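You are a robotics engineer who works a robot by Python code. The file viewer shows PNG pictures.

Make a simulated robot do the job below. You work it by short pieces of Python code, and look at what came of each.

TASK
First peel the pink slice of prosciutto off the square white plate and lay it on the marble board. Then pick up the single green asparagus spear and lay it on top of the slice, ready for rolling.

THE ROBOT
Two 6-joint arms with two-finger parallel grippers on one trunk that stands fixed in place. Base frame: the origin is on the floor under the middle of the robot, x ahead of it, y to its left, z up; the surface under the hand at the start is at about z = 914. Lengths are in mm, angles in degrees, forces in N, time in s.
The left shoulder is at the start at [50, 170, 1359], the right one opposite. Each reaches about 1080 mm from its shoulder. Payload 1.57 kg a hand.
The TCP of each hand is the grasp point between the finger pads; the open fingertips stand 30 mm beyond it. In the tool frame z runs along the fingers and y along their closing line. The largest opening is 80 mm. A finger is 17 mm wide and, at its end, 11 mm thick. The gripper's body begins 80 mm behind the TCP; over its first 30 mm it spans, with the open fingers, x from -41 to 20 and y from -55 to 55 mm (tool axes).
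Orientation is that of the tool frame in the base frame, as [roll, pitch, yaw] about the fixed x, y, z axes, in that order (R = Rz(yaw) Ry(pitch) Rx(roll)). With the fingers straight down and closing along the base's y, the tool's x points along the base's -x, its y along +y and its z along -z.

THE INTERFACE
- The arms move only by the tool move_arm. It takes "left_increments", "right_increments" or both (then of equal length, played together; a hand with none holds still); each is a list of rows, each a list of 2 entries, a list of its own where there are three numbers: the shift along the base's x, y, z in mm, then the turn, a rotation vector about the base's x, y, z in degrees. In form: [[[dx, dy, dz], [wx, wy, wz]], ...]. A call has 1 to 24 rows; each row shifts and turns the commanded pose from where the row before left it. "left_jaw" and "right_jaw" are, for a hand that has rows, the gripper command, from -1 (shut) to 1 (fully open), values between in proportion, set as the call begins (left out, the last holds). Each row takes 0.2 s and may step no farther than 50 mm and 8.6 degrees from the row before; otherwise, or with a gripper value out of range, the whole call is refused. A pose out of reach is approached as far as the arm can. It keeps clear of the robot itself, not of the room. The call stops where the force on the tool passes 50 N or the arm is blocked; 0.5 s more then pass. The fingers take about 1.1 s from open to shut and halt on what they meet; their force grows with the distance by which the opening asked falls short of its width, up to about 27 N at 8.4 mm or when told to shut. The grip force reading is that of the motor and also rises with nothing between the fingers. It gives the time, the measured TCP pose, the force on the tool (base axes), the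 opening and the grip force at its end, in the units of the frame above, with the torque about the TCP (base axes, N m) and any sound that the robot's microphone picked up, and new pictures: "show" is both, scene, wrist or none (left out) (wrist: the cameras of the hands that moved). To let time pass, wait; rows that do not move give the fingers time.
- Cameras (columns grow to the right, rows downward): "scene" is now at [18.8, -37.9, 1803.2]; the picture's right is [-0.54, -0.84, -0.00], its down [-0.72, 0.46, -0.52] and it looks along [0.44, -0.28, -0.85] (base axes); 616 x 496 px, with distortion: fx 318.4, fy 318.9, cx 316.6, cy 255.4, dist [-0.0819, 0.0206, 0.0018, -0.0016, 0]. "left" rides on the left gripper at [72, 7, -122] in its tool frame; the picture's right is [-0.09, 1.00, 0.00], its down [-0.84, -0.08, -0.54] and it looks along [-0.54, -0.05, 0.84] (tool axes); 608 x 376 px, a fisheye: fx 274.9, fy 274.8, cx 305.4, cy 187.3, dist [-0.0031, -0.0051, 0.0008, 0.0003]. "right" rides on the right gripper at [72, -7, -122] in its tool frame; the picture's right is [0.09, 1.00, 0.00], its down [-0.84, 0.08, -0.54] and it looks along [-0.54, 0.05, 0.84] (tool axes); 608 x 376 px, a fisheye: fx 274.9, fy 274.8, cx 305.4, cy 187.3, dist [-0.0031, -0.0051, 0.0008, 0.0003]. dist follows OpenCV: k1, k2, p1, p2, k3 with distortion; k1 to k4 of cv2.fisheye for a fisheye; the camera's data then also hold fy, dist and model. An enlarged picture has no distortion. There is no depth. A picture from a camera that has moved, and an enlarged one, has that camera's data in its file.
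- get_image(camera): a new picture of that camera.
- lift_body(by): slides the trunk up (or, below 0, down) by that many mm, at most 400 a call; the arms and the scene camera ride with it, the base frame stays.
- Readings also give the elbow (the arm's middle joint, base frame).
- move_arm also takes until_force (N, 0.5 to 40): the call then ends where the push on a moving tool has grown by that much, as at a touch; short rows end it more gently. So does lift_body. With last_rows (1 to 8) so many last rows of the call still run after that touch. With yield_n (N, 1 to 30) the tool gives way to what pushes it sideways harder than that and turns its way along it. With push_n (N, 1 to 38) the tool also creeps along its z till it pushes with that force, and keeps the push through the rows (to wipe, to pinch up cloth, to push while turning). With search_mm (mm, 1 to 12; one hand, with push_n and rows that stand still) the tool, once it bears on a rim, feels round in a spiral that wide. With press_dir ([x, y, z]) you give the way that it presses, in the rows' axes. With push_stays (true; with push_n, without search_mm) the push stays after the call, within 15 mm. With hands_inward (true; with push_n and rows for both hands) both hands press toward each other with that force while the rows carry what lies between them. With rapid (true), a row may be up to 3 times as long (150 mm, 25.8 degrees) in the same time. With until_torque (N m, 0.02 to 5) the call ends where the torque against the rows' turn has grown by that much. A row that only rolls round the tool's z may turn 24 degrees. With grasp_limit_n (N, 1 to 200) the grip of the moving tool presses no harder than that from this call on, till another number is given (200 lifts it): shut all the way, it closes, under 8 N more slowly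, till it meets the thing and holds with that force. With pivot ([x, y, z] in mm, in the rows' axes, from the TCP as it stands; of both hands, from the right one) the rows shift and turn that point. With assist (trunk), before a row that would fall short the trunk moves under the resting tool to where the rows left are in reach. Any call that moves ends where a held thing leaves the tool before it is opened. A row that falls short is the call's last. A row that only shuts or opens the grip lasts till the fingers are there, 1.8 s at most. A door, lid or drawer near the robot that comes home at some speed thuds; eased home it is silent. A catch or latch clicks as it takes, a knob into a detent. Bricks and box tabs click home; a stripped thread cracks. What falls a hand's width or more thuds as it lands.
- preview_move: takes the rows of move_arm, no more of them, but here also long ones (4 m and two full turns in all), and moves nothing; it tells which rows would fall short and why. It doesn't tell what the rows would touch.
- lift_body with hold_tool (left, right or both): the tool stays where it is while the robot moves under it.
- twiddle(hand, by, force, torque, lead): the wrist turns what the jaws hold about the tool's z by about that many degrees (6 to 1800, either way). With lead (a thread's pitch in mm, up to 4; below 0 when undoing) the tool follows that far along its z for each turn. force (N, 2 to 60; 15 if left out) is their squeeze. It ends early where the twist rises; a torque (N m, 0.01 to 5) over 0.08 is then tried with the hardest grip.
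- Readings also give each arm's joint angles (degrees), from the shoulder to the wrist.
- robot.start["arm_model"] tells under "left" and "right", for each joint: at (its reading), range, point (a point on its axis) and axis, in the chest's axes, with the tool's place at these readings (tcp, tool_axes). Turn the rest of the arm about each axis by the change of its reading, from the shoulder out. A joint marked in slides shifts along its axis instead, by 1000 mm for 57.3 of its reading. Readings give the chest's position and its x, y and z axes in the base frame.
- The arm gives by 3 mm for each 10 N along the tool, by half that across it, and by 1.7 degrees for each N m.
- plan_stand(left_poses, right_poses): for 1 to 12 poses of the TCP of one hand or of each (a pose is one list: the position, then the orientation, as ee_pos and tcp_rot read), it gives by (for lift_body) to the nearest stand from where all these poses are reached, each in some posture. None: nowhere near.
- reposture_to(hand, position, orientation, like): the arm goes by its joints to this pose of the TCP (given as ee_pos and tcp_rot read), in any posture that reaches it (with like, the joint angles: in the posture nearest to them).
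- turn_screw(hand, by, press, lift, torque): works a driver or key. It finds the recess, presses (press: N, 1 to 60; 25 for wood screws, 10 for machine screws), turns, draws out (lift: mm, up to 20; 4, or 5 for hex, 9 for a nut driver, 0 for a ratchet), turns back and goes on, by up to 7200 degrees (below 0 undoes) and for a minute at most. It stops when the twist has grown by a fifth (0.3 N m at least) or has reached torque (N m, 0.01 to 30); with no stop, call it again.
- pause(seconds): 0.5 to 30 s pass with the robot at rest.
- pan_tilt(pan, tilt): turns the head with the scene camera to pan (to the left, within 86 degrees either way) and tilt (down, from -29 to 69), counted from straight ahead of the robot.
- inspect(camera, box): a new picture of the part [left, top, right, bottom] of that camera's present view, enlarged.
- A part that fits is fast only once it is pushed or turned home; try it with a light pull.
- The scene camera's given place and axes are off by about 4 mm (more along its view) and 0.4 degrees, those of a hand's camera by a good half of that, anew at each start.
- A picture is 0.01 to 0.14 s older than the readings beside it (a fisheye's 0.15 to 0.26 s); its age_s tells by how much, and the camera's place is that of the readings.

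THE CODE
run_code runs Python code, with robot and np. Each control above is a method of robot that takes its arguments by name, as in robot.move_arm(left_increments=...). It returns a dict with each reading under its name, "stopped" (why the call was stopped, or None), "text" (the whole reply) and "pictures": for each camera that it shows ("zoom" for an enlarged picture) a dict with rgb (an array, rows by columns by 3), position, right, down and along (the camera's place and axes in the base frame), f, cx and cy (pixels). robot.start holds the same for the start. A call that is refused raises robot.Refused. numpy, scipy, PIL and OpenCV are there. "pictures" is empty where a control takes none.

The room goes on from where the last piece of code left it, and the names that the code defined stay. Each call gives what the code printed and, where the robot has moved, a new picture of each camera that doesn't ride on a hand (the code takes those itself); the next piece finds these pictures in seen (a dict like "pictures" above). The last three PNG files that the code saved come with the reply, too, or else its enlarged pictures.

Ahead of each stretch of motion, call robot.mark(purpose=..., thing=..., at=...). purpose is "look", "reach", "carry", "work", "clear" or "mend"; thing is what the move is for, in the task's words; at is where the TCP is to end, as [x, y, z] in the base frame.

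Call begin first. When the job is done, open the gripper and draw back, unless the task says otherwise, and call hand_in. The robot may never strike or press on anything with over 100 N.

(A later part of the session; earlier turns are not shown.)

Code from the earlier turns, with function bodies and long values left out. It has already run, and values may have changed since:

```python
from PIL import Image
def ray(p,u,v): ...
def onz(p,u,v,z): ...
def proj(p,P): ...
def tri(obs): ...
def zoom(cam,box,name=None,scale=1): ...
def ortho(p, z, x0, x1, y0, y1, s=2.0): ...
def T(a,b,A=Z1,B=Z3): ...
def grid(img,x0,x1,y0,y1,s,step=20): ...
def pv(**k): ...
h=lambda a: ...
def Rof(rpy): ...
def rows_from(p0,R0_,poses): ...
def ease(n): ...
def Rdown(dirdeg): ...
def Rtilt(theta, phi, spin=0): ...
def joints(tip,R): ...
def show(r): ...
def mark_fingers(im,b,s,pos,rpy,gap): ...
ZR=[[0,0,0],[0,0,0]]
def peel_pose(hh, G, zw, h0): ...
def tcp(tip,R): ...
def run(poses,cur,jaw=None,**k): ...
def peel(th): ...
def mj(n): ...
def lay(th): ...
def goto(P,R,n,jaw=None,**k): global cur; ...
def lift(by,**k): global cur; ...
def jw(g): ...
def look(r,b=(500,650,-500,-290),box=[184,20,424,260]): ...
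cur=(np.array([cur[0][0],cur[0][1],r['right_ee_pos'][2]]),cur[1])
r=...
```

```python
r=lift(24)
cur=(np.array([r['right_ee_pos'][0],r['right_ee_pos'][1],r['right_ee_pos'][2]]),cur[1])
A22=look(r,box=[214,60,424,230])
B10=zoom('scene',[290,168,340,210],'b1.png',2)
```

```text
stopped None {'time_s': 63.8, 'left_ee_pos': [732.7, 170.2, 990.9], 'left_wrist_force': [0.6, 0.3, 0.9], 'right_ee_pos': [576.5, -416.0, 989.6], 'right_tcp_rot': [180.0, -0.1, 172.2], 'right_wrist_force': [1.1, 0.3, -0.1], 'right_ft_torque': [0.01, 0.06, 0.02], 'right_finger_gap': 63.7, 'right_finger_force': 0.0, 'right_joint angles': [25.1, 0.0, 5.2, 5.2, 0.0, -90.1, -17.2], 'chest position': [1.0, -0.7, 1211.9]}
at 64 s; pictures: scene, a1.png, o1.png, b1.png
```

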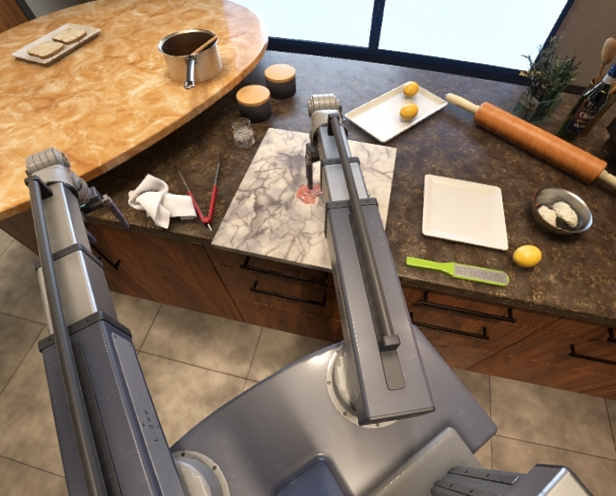

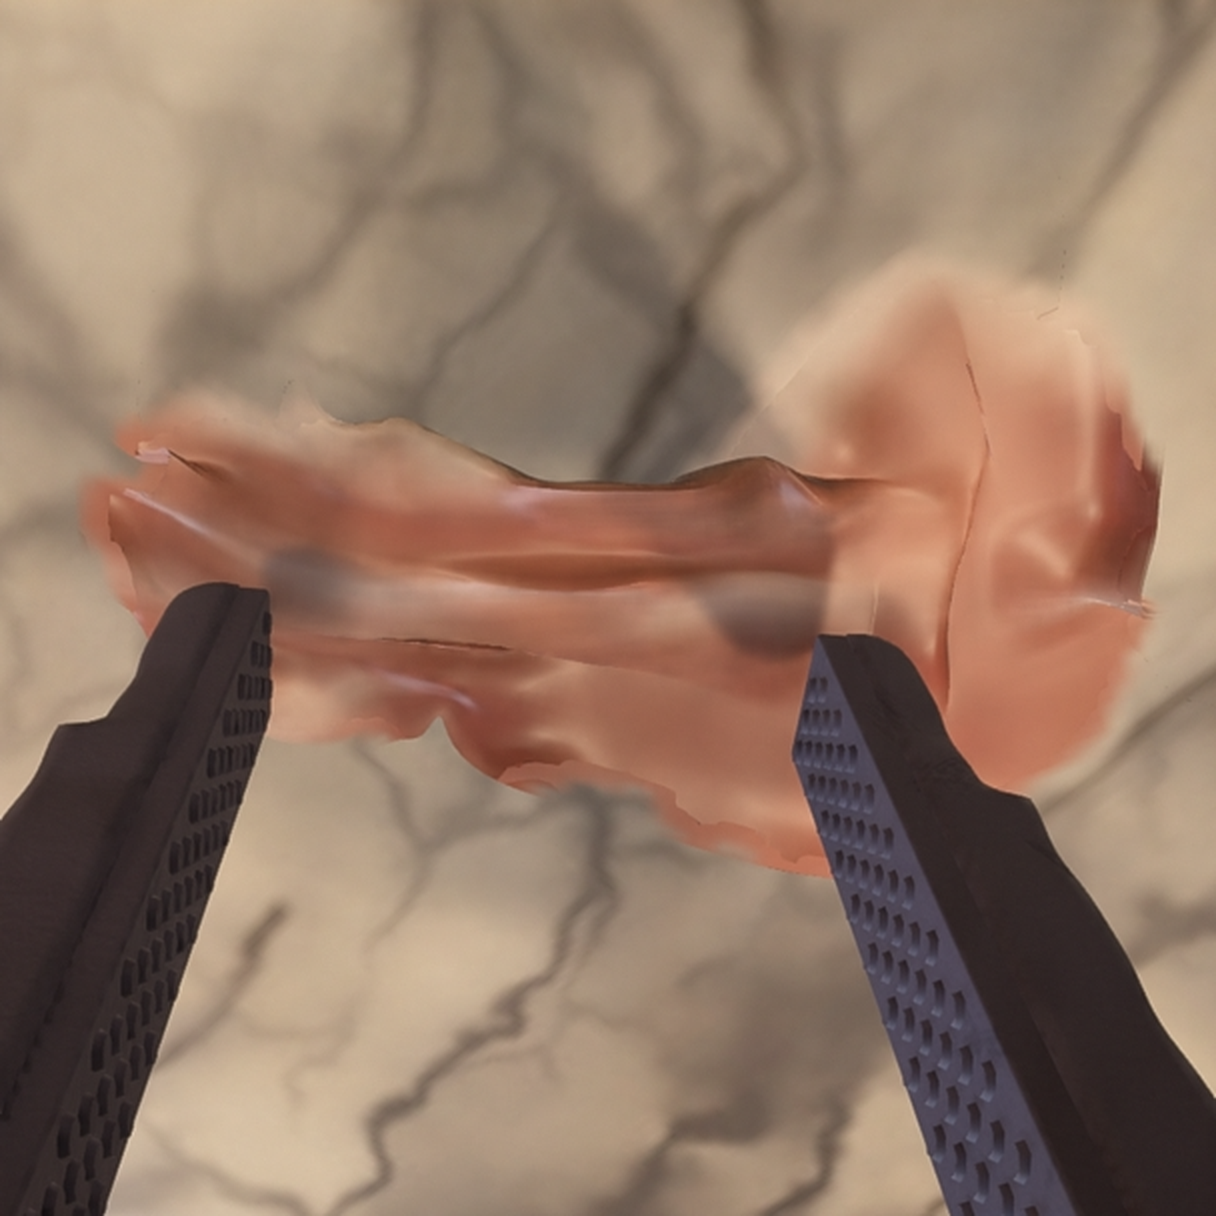

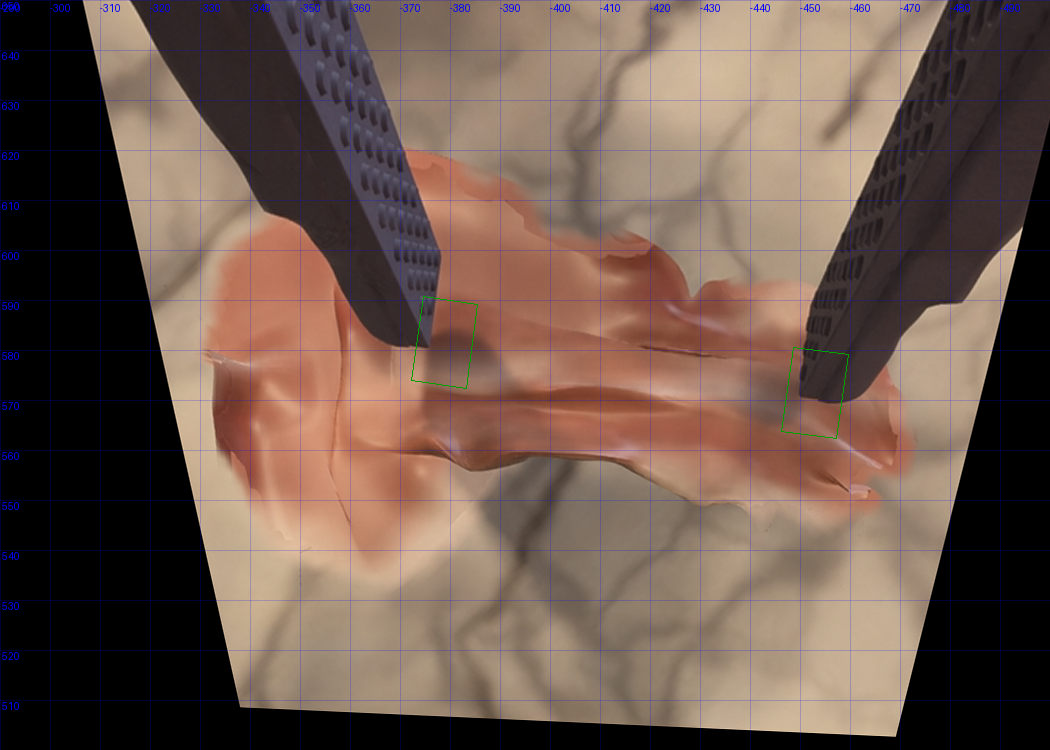

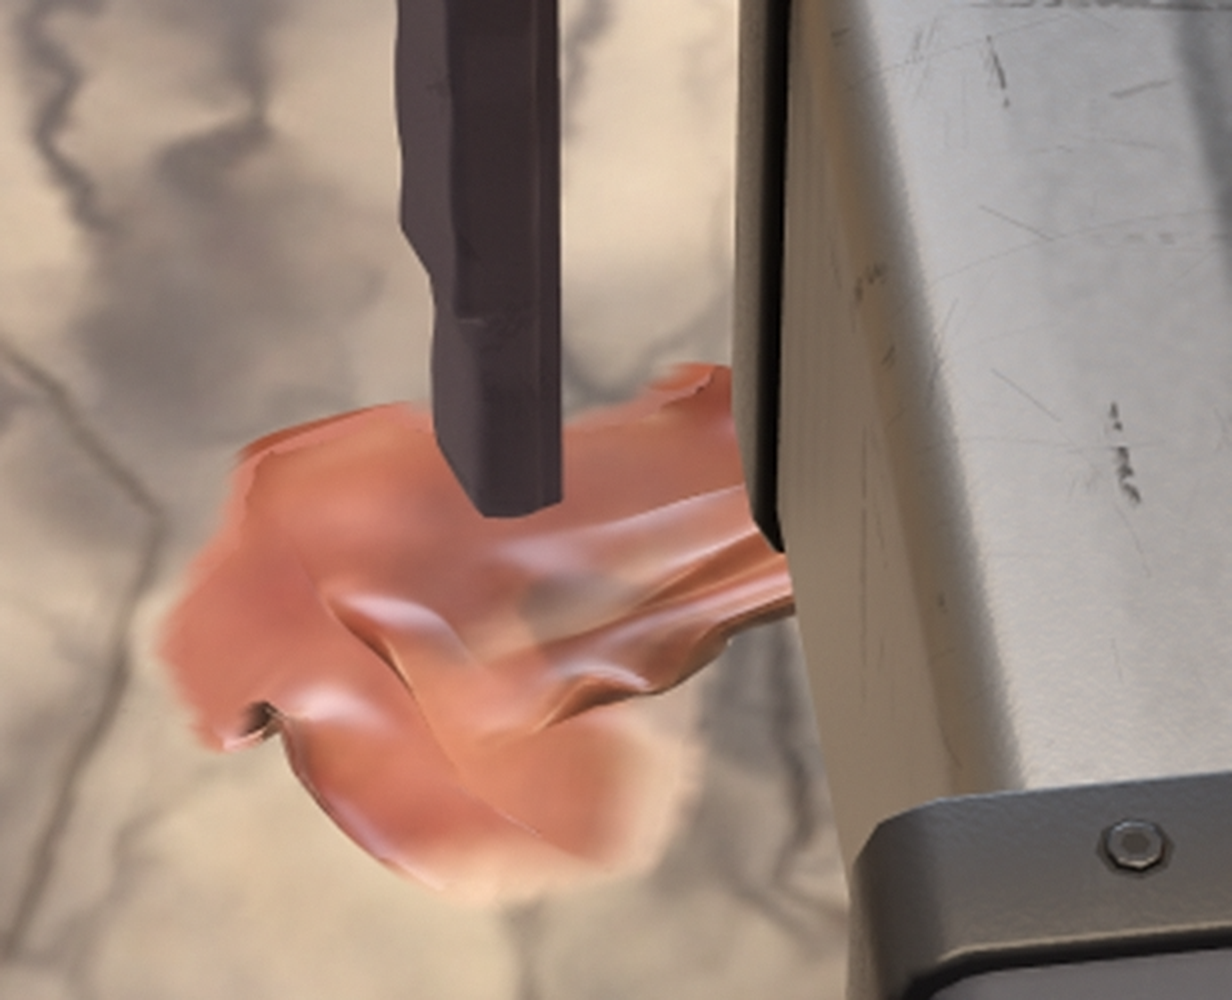

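```python
robot.mark(purpose='mend',thing='pink slice of prosciutto',at=[576,-359,965])
r=goto([575,-365],Rof([180,0,178]),6,jw(22),grasp_limit_n=200)
r=lift(-25,until_force=2.0)
A23=zoom('right',[174,40,424,240],'a0.png',2)
if r['right_wrist_force'][2]>1.5 and r['right_finger_gap']<24:
    r=robot.move_arm(right_increments=[[[0,1,0],[0,0,0]],[[0,3,0],[0,0,0]],[[0,2,0],[0,0,0]]],right_jaw=jw(34));show(r)
A24=look(r,box=[154,40,404,240])
```

```text
max step 12.283087087335234 1.4444444444444442
every row is in reach
stopped None {'time_s': 65.3, 'left_ee_pos': [734.6, 170.2, 989.5], 'left_wrist_force': [0.7, -0.5, -0.1], 'right_ee_pos': [573.2, -364.7, 989.3], 'right_tcp_rot': [179.9, -0.2, 178.3], 'right_wrist_force': [0.6, -0.1, 0.5], 'right_ft_torque': [0.03, -0.01, 0.0], 'right_finger_gap': 22.2, 'right_finger_force': 0.0, 'right_joint angles': [20.5, 0.0, 4.6, 4.6, 0.1, -90.1, -18.7], 'chest position': [0.1, 0.2, 1210.4]}
wanted [ 575.  -365.   989.6] [180.   0. 178.]
stopped the force on the tool changed by as much as was asked; the commanded pose is now the measured one {'time_s': 67.8, 'left_ee_pos': [733.1, 171.6, 965.4], 'left_wrist_force': [-0.4, -0.7, -0.9], 'right_ee_pos': [574.0, -366.9, 966.9], 'right_tcp_rot': [179.9, -0.2, 178.3], 'right_wrist_force': [0.8, -0.1, 3.5], 'right_ft_torque': [-0.03, 0.03, 0.02], 'right_finger_gap': 22.2, 'right_finger_force': 0.1, 'right_joint angles': [20.5, 0.0, 4.6, 4.6, 0.1, -90.1, -18.8], 'chest position': [-0.8, -0.0, 1186.2]}
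stopped None {'time_s': 68.7, 'left_ee_pos': [733.2, 171.4, 965.4], 'left_wrist_force': [-0.1, 0.3, -0.7], 'right_ee_pos': [573.7, -360.8, 965.8], 'right_tcp_rot': [179.9, -0.1, 178.1], 'right_wrist_force': [-0.2, -0.2, 3.4], 'right_ft_torque': [-0.04, -0.02, 0.03], 'right_finger_gap': 34.6, 'right_finger_force': 0.0, 'right_joint angles': [20.0, 0.0, 4.5, 4.5, 0.0, -90.1, -18.2], 'chest position': [-0.8, -0.0, 1186.2]}
at 69 s; pictures: scene, a0.png, a1.png, o1.png
```

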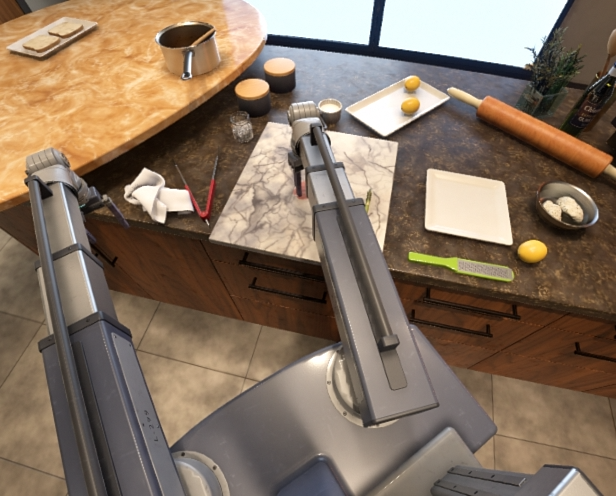

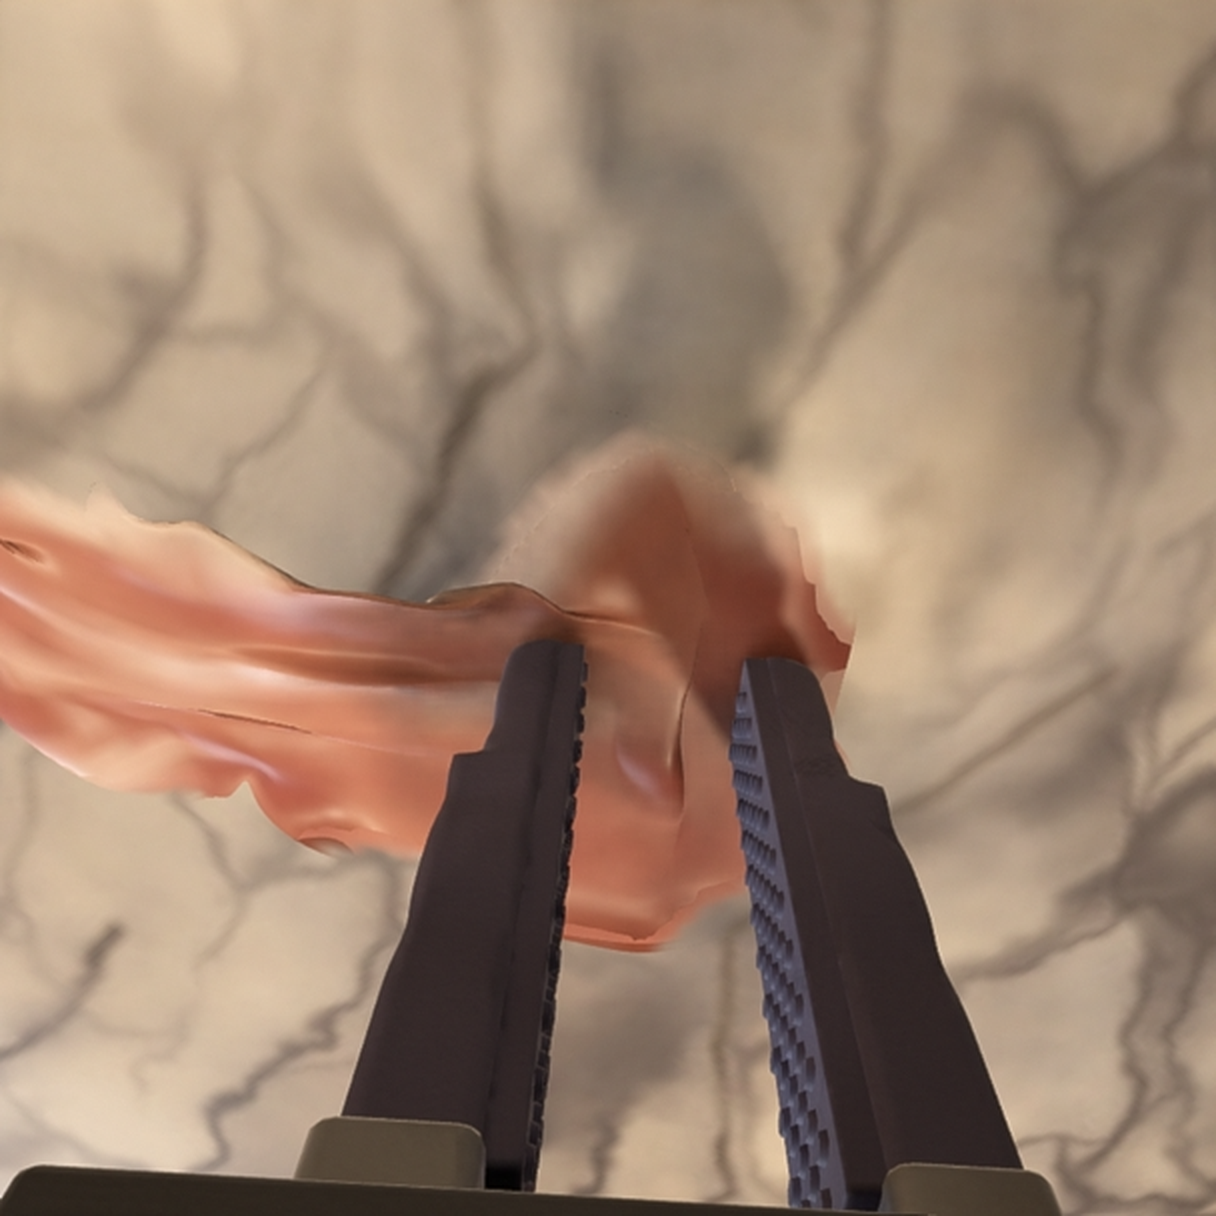

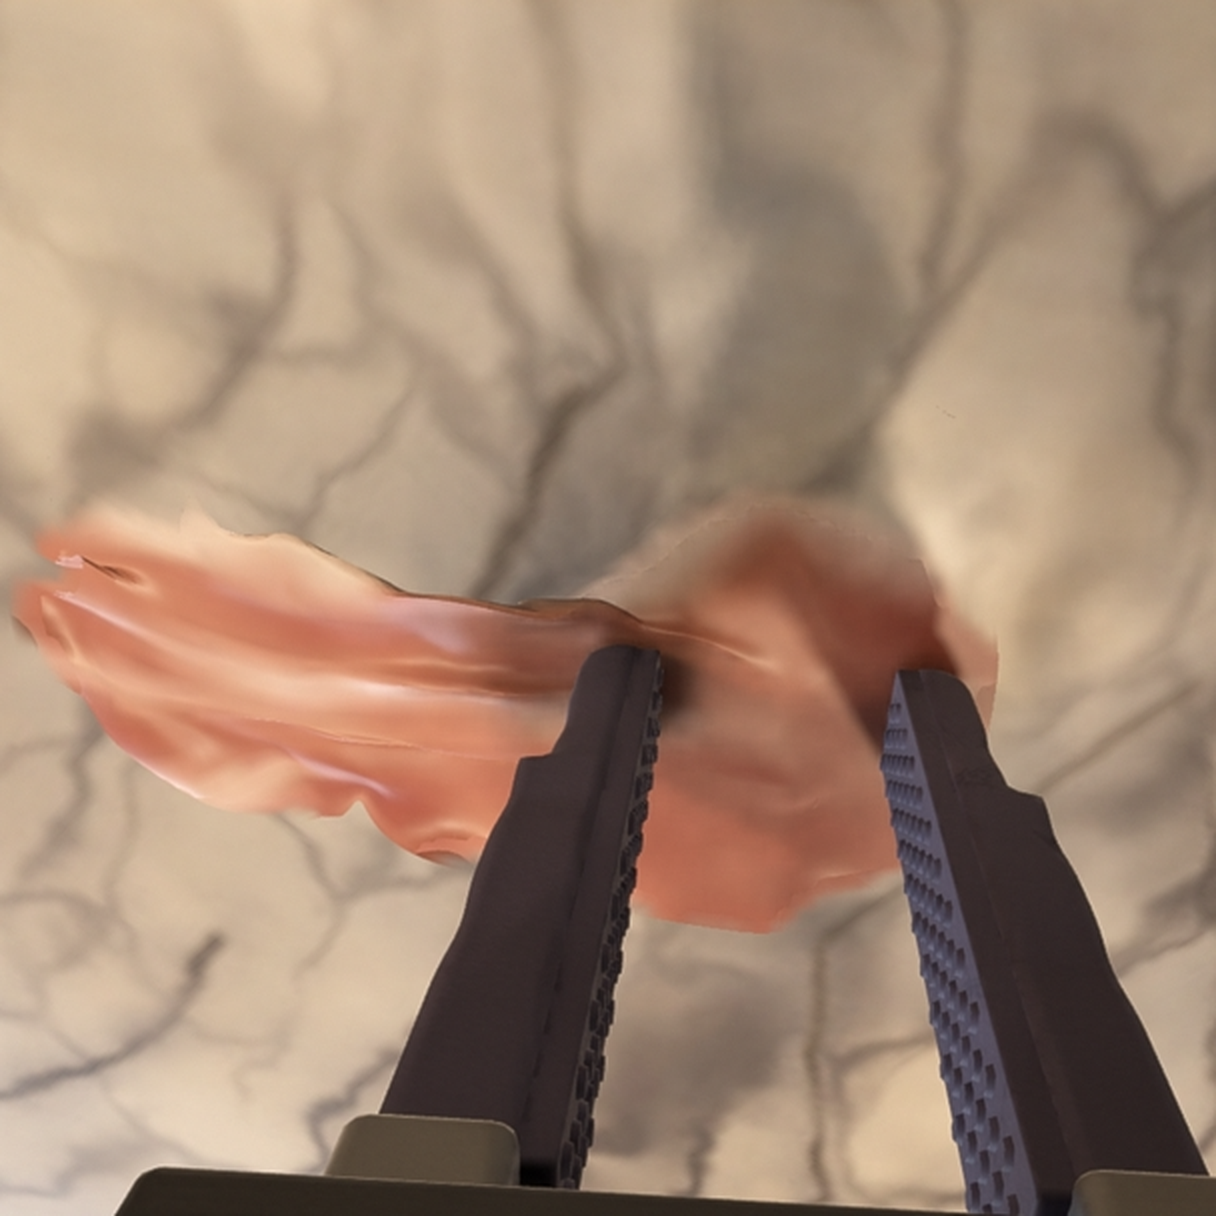

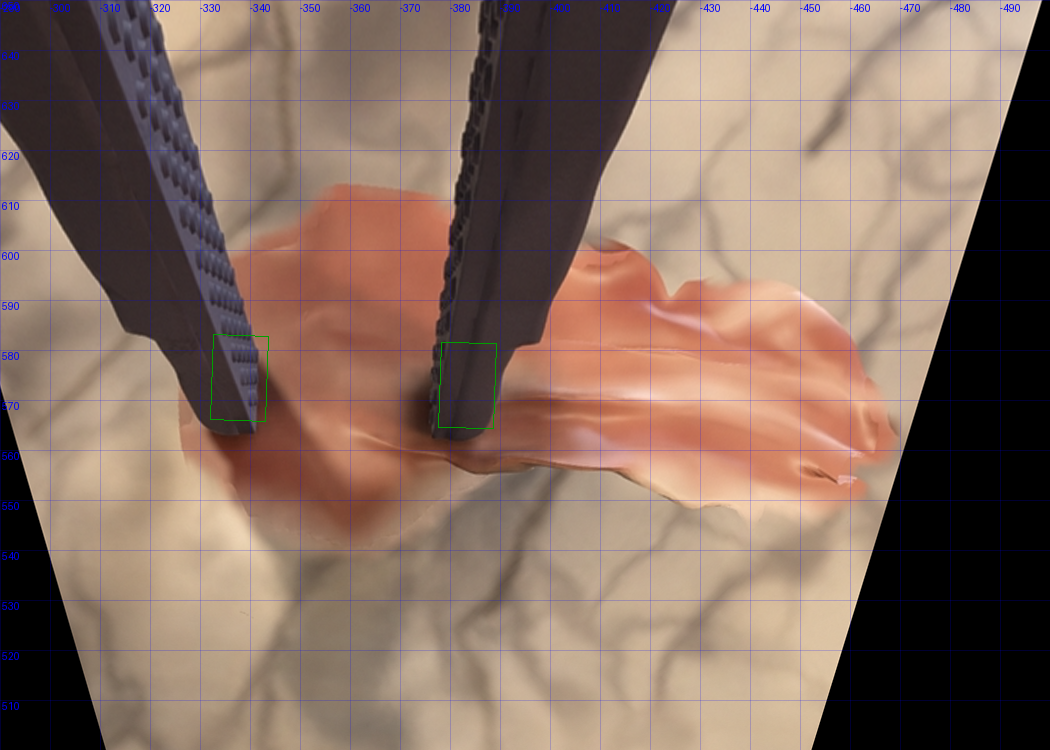

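```python
robot.mark(purpose='mend',thing='pink slice of prosciutto',at=[578,-408,966])
r=lift(22)
cur=(np.array(r['right_ee_pos']),cur[1])
r=goto([578,-408],Rof([180,0,-98]),16,jw(24))
A25=look(r,box=[194,40,414,260])
B10=zoom('scene',[285,168,335,210],'b1.png',2)
```

```text
stopped None {'time_s': 69.4, 'left_ee_pos': [733.8, 168.9, 987.8], 'left_wrist_force': [0.2, 0.7, 0.5], 'right_ee_pos': [574.4, -360.5, 987.5], 'right_tcp_rot': [179.8, -0.1, 178.3], 'right_wrist_force': [0.9, 0.2, -0.4], 'right_ft_torque': [-0.01, 0.0, 0.0], 'right_finger_gap': 34.6, 'right_finger_force': 0.1, 'right_joint angles': [20.0, 0.0, 4.5, 4.5, 0.1, -90.2, -18.2], 'chest position': [0.3, -1.2, 1208.2]}
max step 4.4426362845812415 7.833984374999997
every row is in reach
stopped None {'time_s': 73.1, 'left_ee_pos': [733.9, 170.6, 987.5], 'left_wrist_force': [-0.3, 0.1, 0.0], 'right_ee_pos': [578.0, -407.0, 988.7], 'right_tcp_rot': [179.6, 0.1, -97.6], 'right_wrist_force': [-0.1, 0.5, 0.1], 'right_ft_torque': [-0.01, 0.02, -0.01], 'right_finger_gap': 24.7, 'right_finger_force': 0.0, 'right_joint angles': [24.1, 0.0, 5.1, 5.1, -0.1, -90.2, -106.6], 'chest position': [1.4, -0.3, 1207.0]}
wanted [ 578.  -408.   987.5] [-180.    0.  -98.]
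at 73 s; pictures: scene, a1.png, o1.png, b1.png
```

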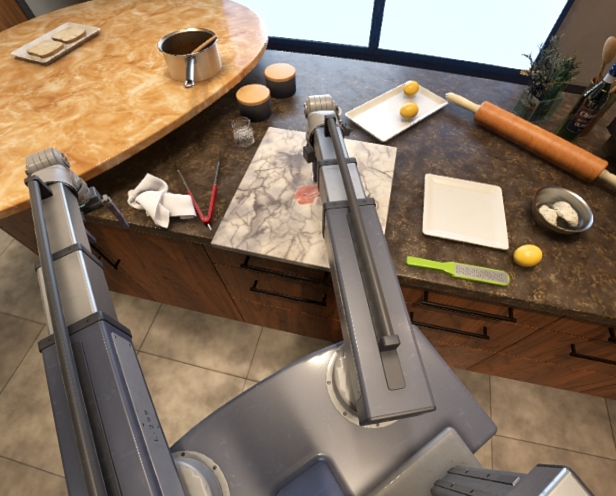

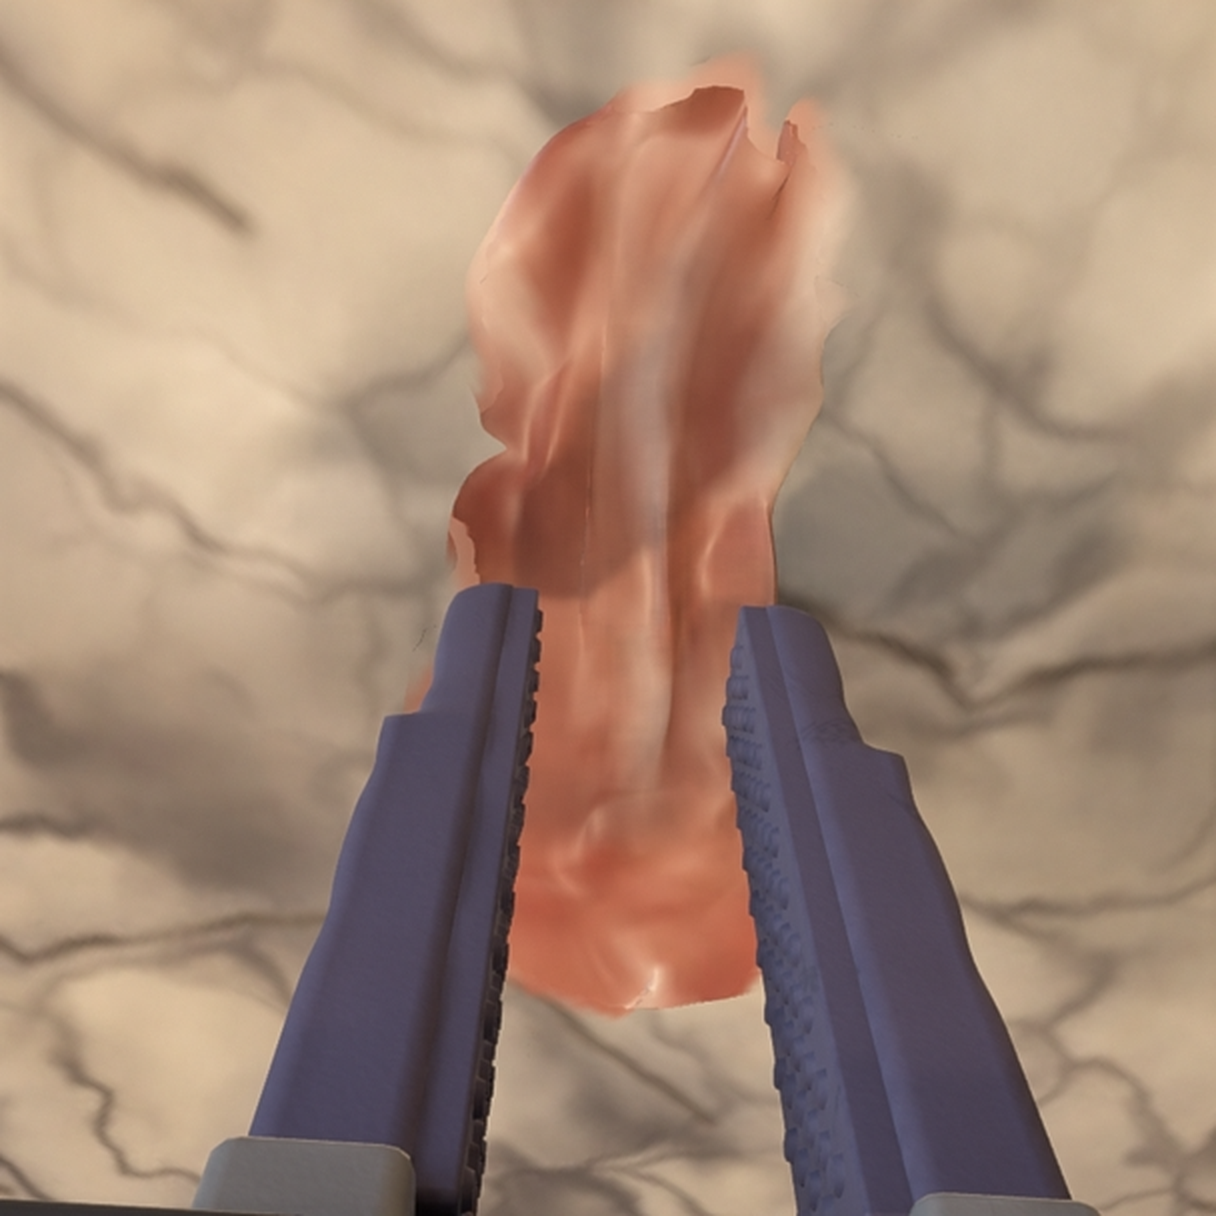

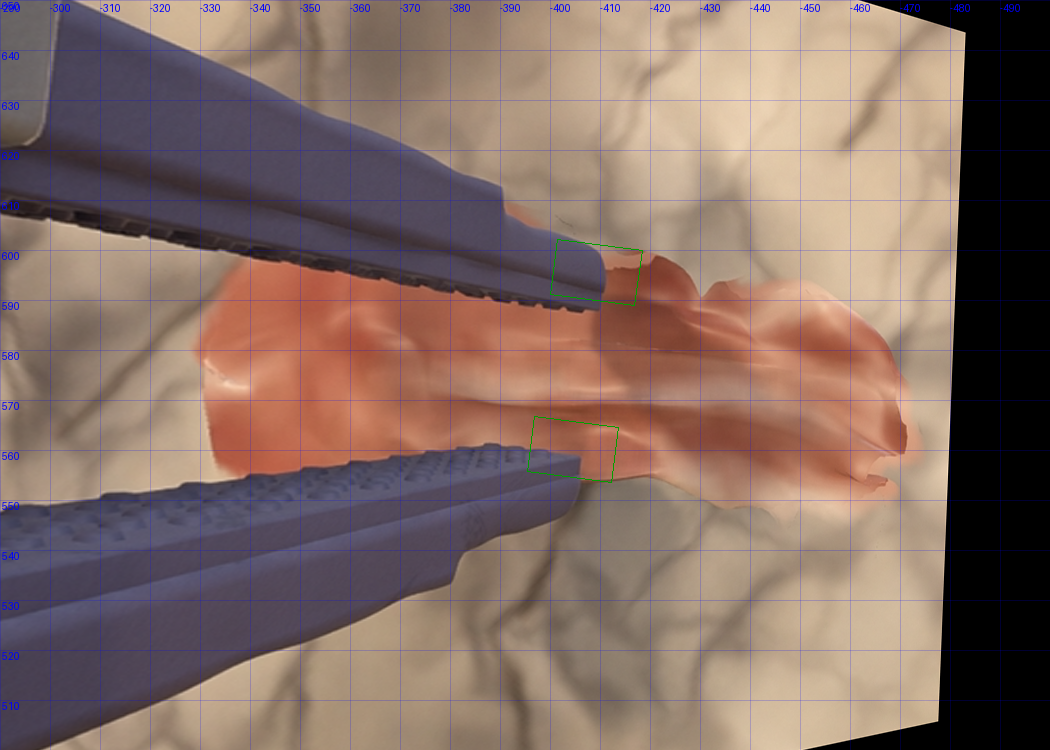

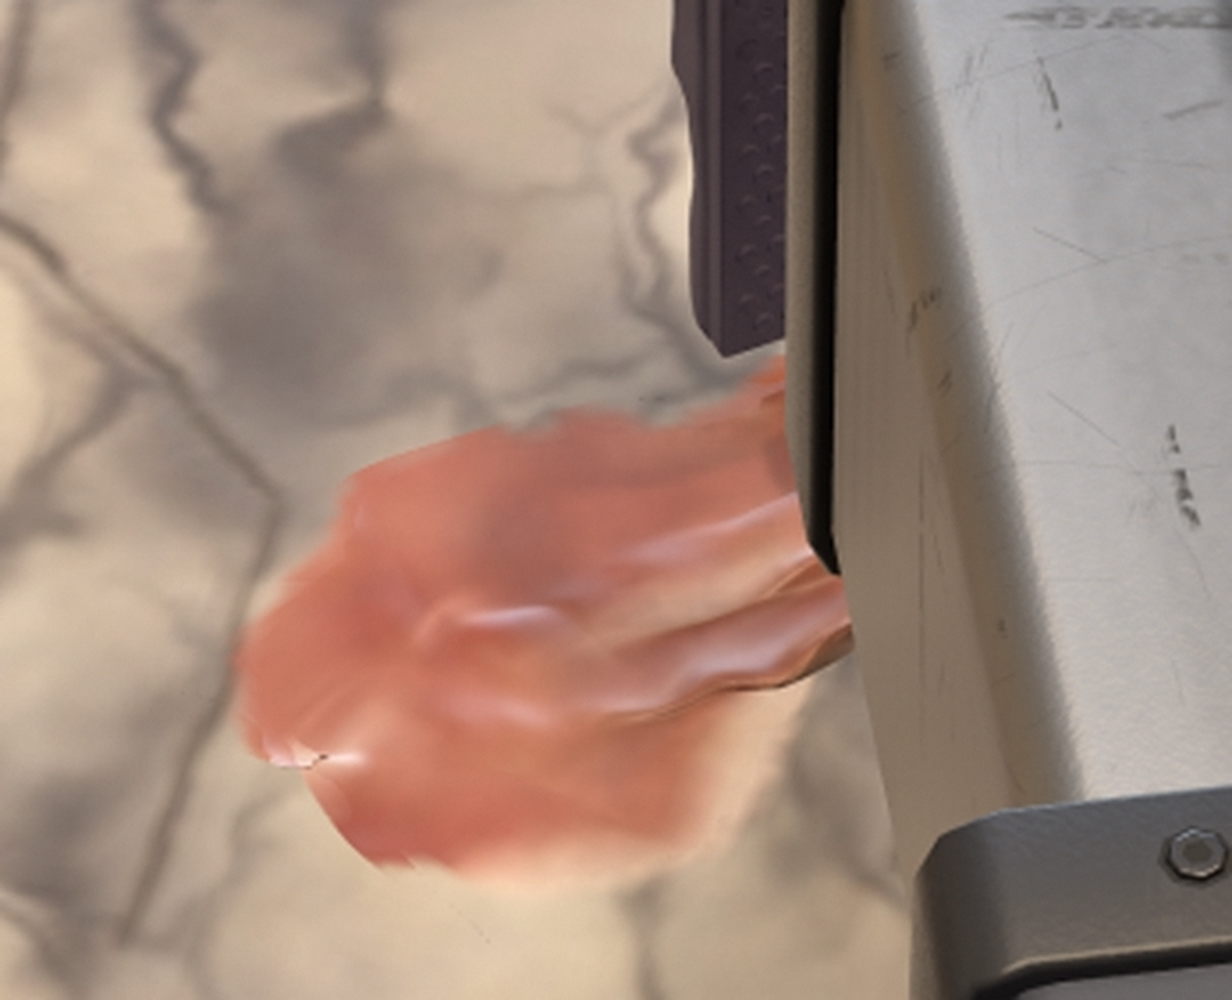

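```python
r=lift(-23.5,until_force=2.0)
A26=zoom('right',[194,40,414,260],'a0.png',2)
if r['right_wrist_force'][2]>1.5:
    r=robot.move_arm(right_increments=[ZR]*2,right_jaw=jw(39));show(r)
A27=look(r,box=[194,40,414,260])
```

```text
stopped the force on the tool changed by as much as was asked; the commanded pose is now the measured one {'time_s': 75.3, 'left_ee_pos': [733.9, 170.6, 965.5], 'left_wrist_force': [0.0, 0.7, 0.3], 'right_ee_pos': [575.7, -405.2, 965.7], 'right_tcp_rot': [179.7, 0.0, -97.8], 'right_wrist_force': [-0.5, -0.6, 5.9], 'right_ft_torque': [0.02, 0.09, -0.02], 'right_finger_gap': 24.7, 'right_finger_force': 0.0, 'right_joint angles': [24.1, 0.0, 5.1, 5.1, -0.1, -90.3, -106.3], 'chest position': [0.2, -0.0, 1186.0]}
stopped None {'time_s': 76.8, 'left_ee_pos': [733.9, 170.5, 965.5], 'left_wrist_force': [0.7, 0.6, 0.4], 'right_ee_pos': [576.1, -405.3, 965.8], 'right_tcp_rot': [179.5, 0.0, -97.8], 'right_wrist_force': [0.8, -0.3, 5.5], 'right_mean force': [-0.31, 0.39, 5.1], 'right_ft_torque': [0.02, -0.01, 0.0], 'right_finger_gap': 39.2, 'right_finger_force': 0.0, 'right_joint angles': [24.1, 0.0, 5.1, 5.1, -0.1, -90.5, -106.3], 'chest position': [0.2, -0.0, 1186.0]}
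at 77 s; pictures: scene, a0.png, a1.png, o1.png
```

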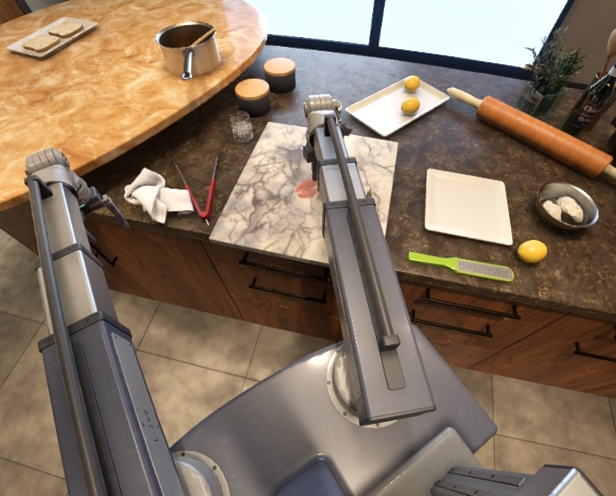

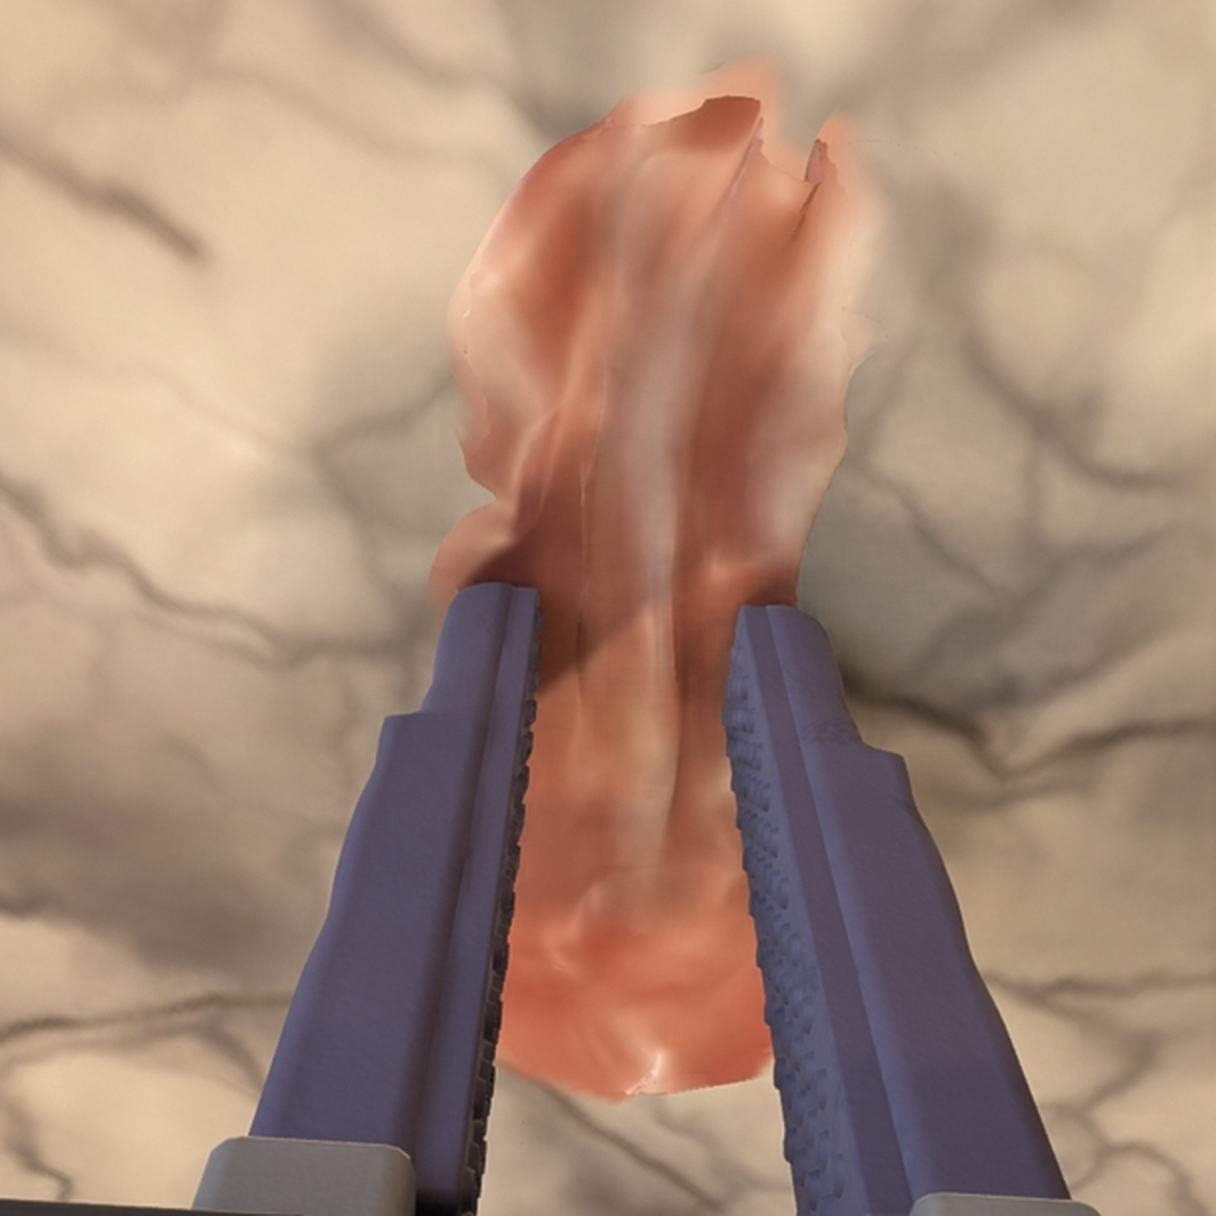

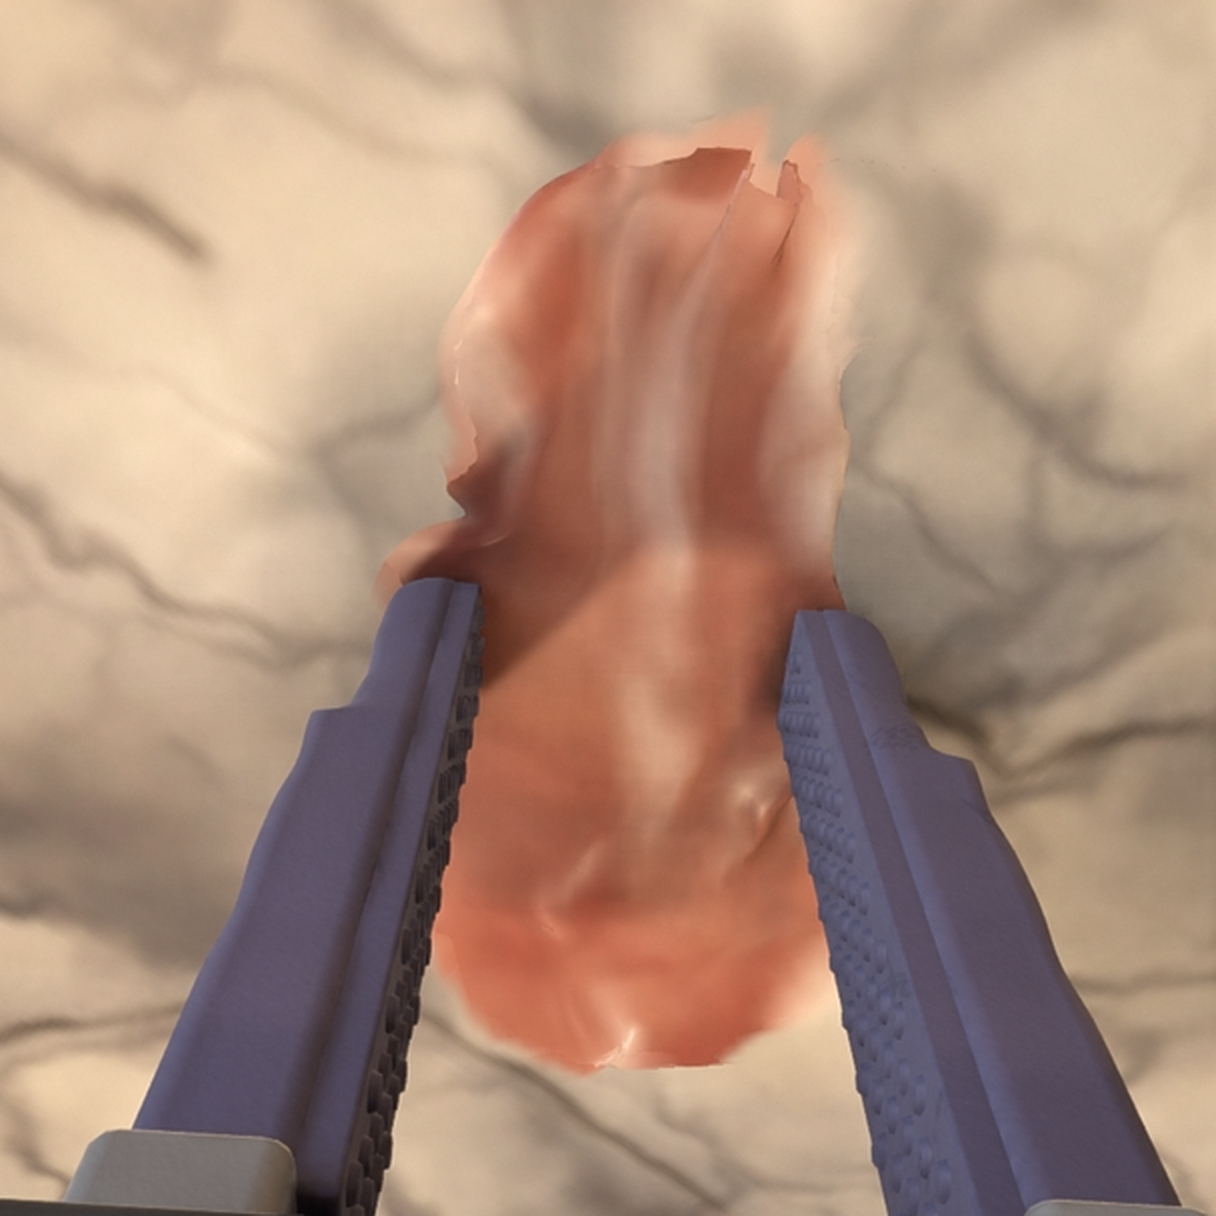

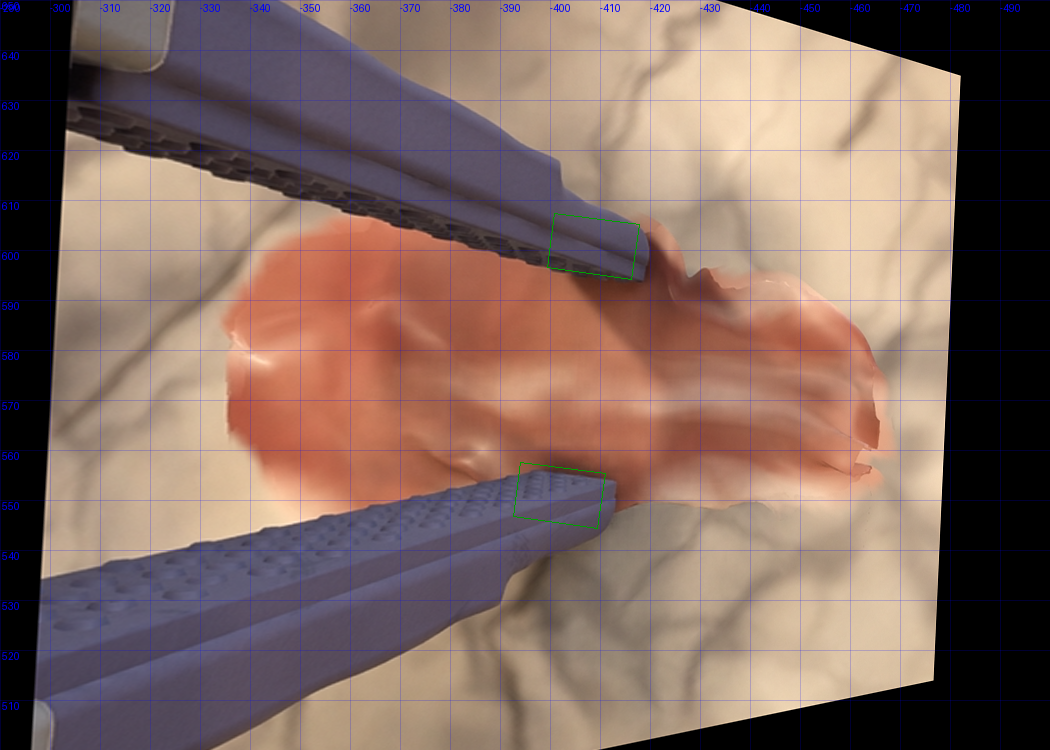

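```python
robot.mark(purpose='mend',thing='pink slice of prosciutto',at=[570,-475,966])
r=lift(16)
cur=(np.array(r['right_ee_pos']),cur[1])
r=goto([572,-452],Rof([180,0,-96]),5,jw(20))
A28=zoom('right',[194,60,414,280],'a0.png',2)
B11=zoom('scene',[285,165,335,207])
r=lift(-17,until_force=2.0)
if r['right_wrist_force'][2]>1.2:
    r=robot.move_arm(right_increments=[[[-0.08,-0.85,0],[0,0,0]]]*24);show(r)
A29=look(r,box=[194,60,414,280])
B12=zoom('scene',[285,165,335,207])
b=(520,630,-440,-310)
Image.fromarray(np.hstack([np.array(grid(ortho(B,935,*b,s=5),*b,5,10)) for B in (B11,B12)])).save('b1.png')
```

```text
stopped None {'time_s': 77.7, 'left_ee_pos': [733.9, 170.6, 980.9], 'left_wrist_force': [-0.1, -0.1, -0.6], 'right_ee_pos': [577.5, -407.6, 981.3], 'right_tcp_rot': [179.5, 0.0, -97.8], 'right_wrist_force': [-0.4, -1.0, 0.6], 'right_ft_torque': [-0.06, -0.03, 0.05], 'right_finger_gap': 39.4, 'right_finger_force': 0.0, 'right_joint angles': [24.1, 0.0, 5.1, 5.1, -0.2, -90.5, -106.3], 'chest position': [0.8, -0.5, 1202.3]}
max step 13.242849457726177 0.5920000000000126
every row is in reach
stopped None {'time_s': 79.0, 'left_ee_pos': [733.9, 170.6, 980.9], 'left_wrist_force': [0.4, 0.4, -0.3], 'right_ee_pos': [571.8, -450.0, 981.6], 'right_tcp_rot': [179.6, 0.1, -96.0], 'right_wrist_force': [0.0, -0.6, 0.0], 'right_ft_torque': [-0.03, 0.0, -0.01], 'right_finger_gap': 20.4, 'right_finger_force': 0.0, 'right_joint angles': [28.2, 0.0, 5.5, 5.5, -0.1, -90.5, -112.3], 'chest position': [0.7, -0.6, 1202.3]}
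wanted [ 572.  -452.   981.3] [-180.    0.  -96.]
stopped the force on the tool changed by as much as was asked; the commanded pose is now the measured one {'time_s': 80.9, 'left_ee_pos': [733.2, 169.4, 964.8], 'left_wrist_force': [0.4, 0.1, 0.3], 'right_ee_pos': [571.5, -450.0, 965.9], 'right_tcp_rot': [179.7, 0.0, -96.0], 'right_wrist_force': [-0.2, 0.5, 3.1], 'right_ft_torque': [-0.01, -0.01, 0.01], 'right_finger_gap': 20.3, 'right_finger_force': 0.0, 'right_joint angles': [28.2, 0.0, 5.5, 5.5, -0.1, -90.4, -112.3], 'chest position': [0.1, 0.7, 1187.5]}
stopped None {'time_s': 86.0, 'left_ee_pos': [732.7, 169.7, 964.8], 'left_wrist_force': [-0.2, 0.1, -0.6], 'right_ee_pos': [569.4, -468.7, 966.3], 'right_tcp_rot': [179.7, 0.1, -96.0], 'right_wrist_force': [0.8, 1.1, 4.7], 'right_ft_torque': [0.03, -0.06, -0.02], 'right_finger_gap': 20.4, 'right_finger_force': 0.0, 'right_joint angles': [29.9, 0.0, 5.7, 5.7, 0.0, -90.4, -114.0], 'chest position': [0.2, 0.7, 1187.5]}
at 86 s; pictures: scene, a1.png, o1.png, b1.png
```

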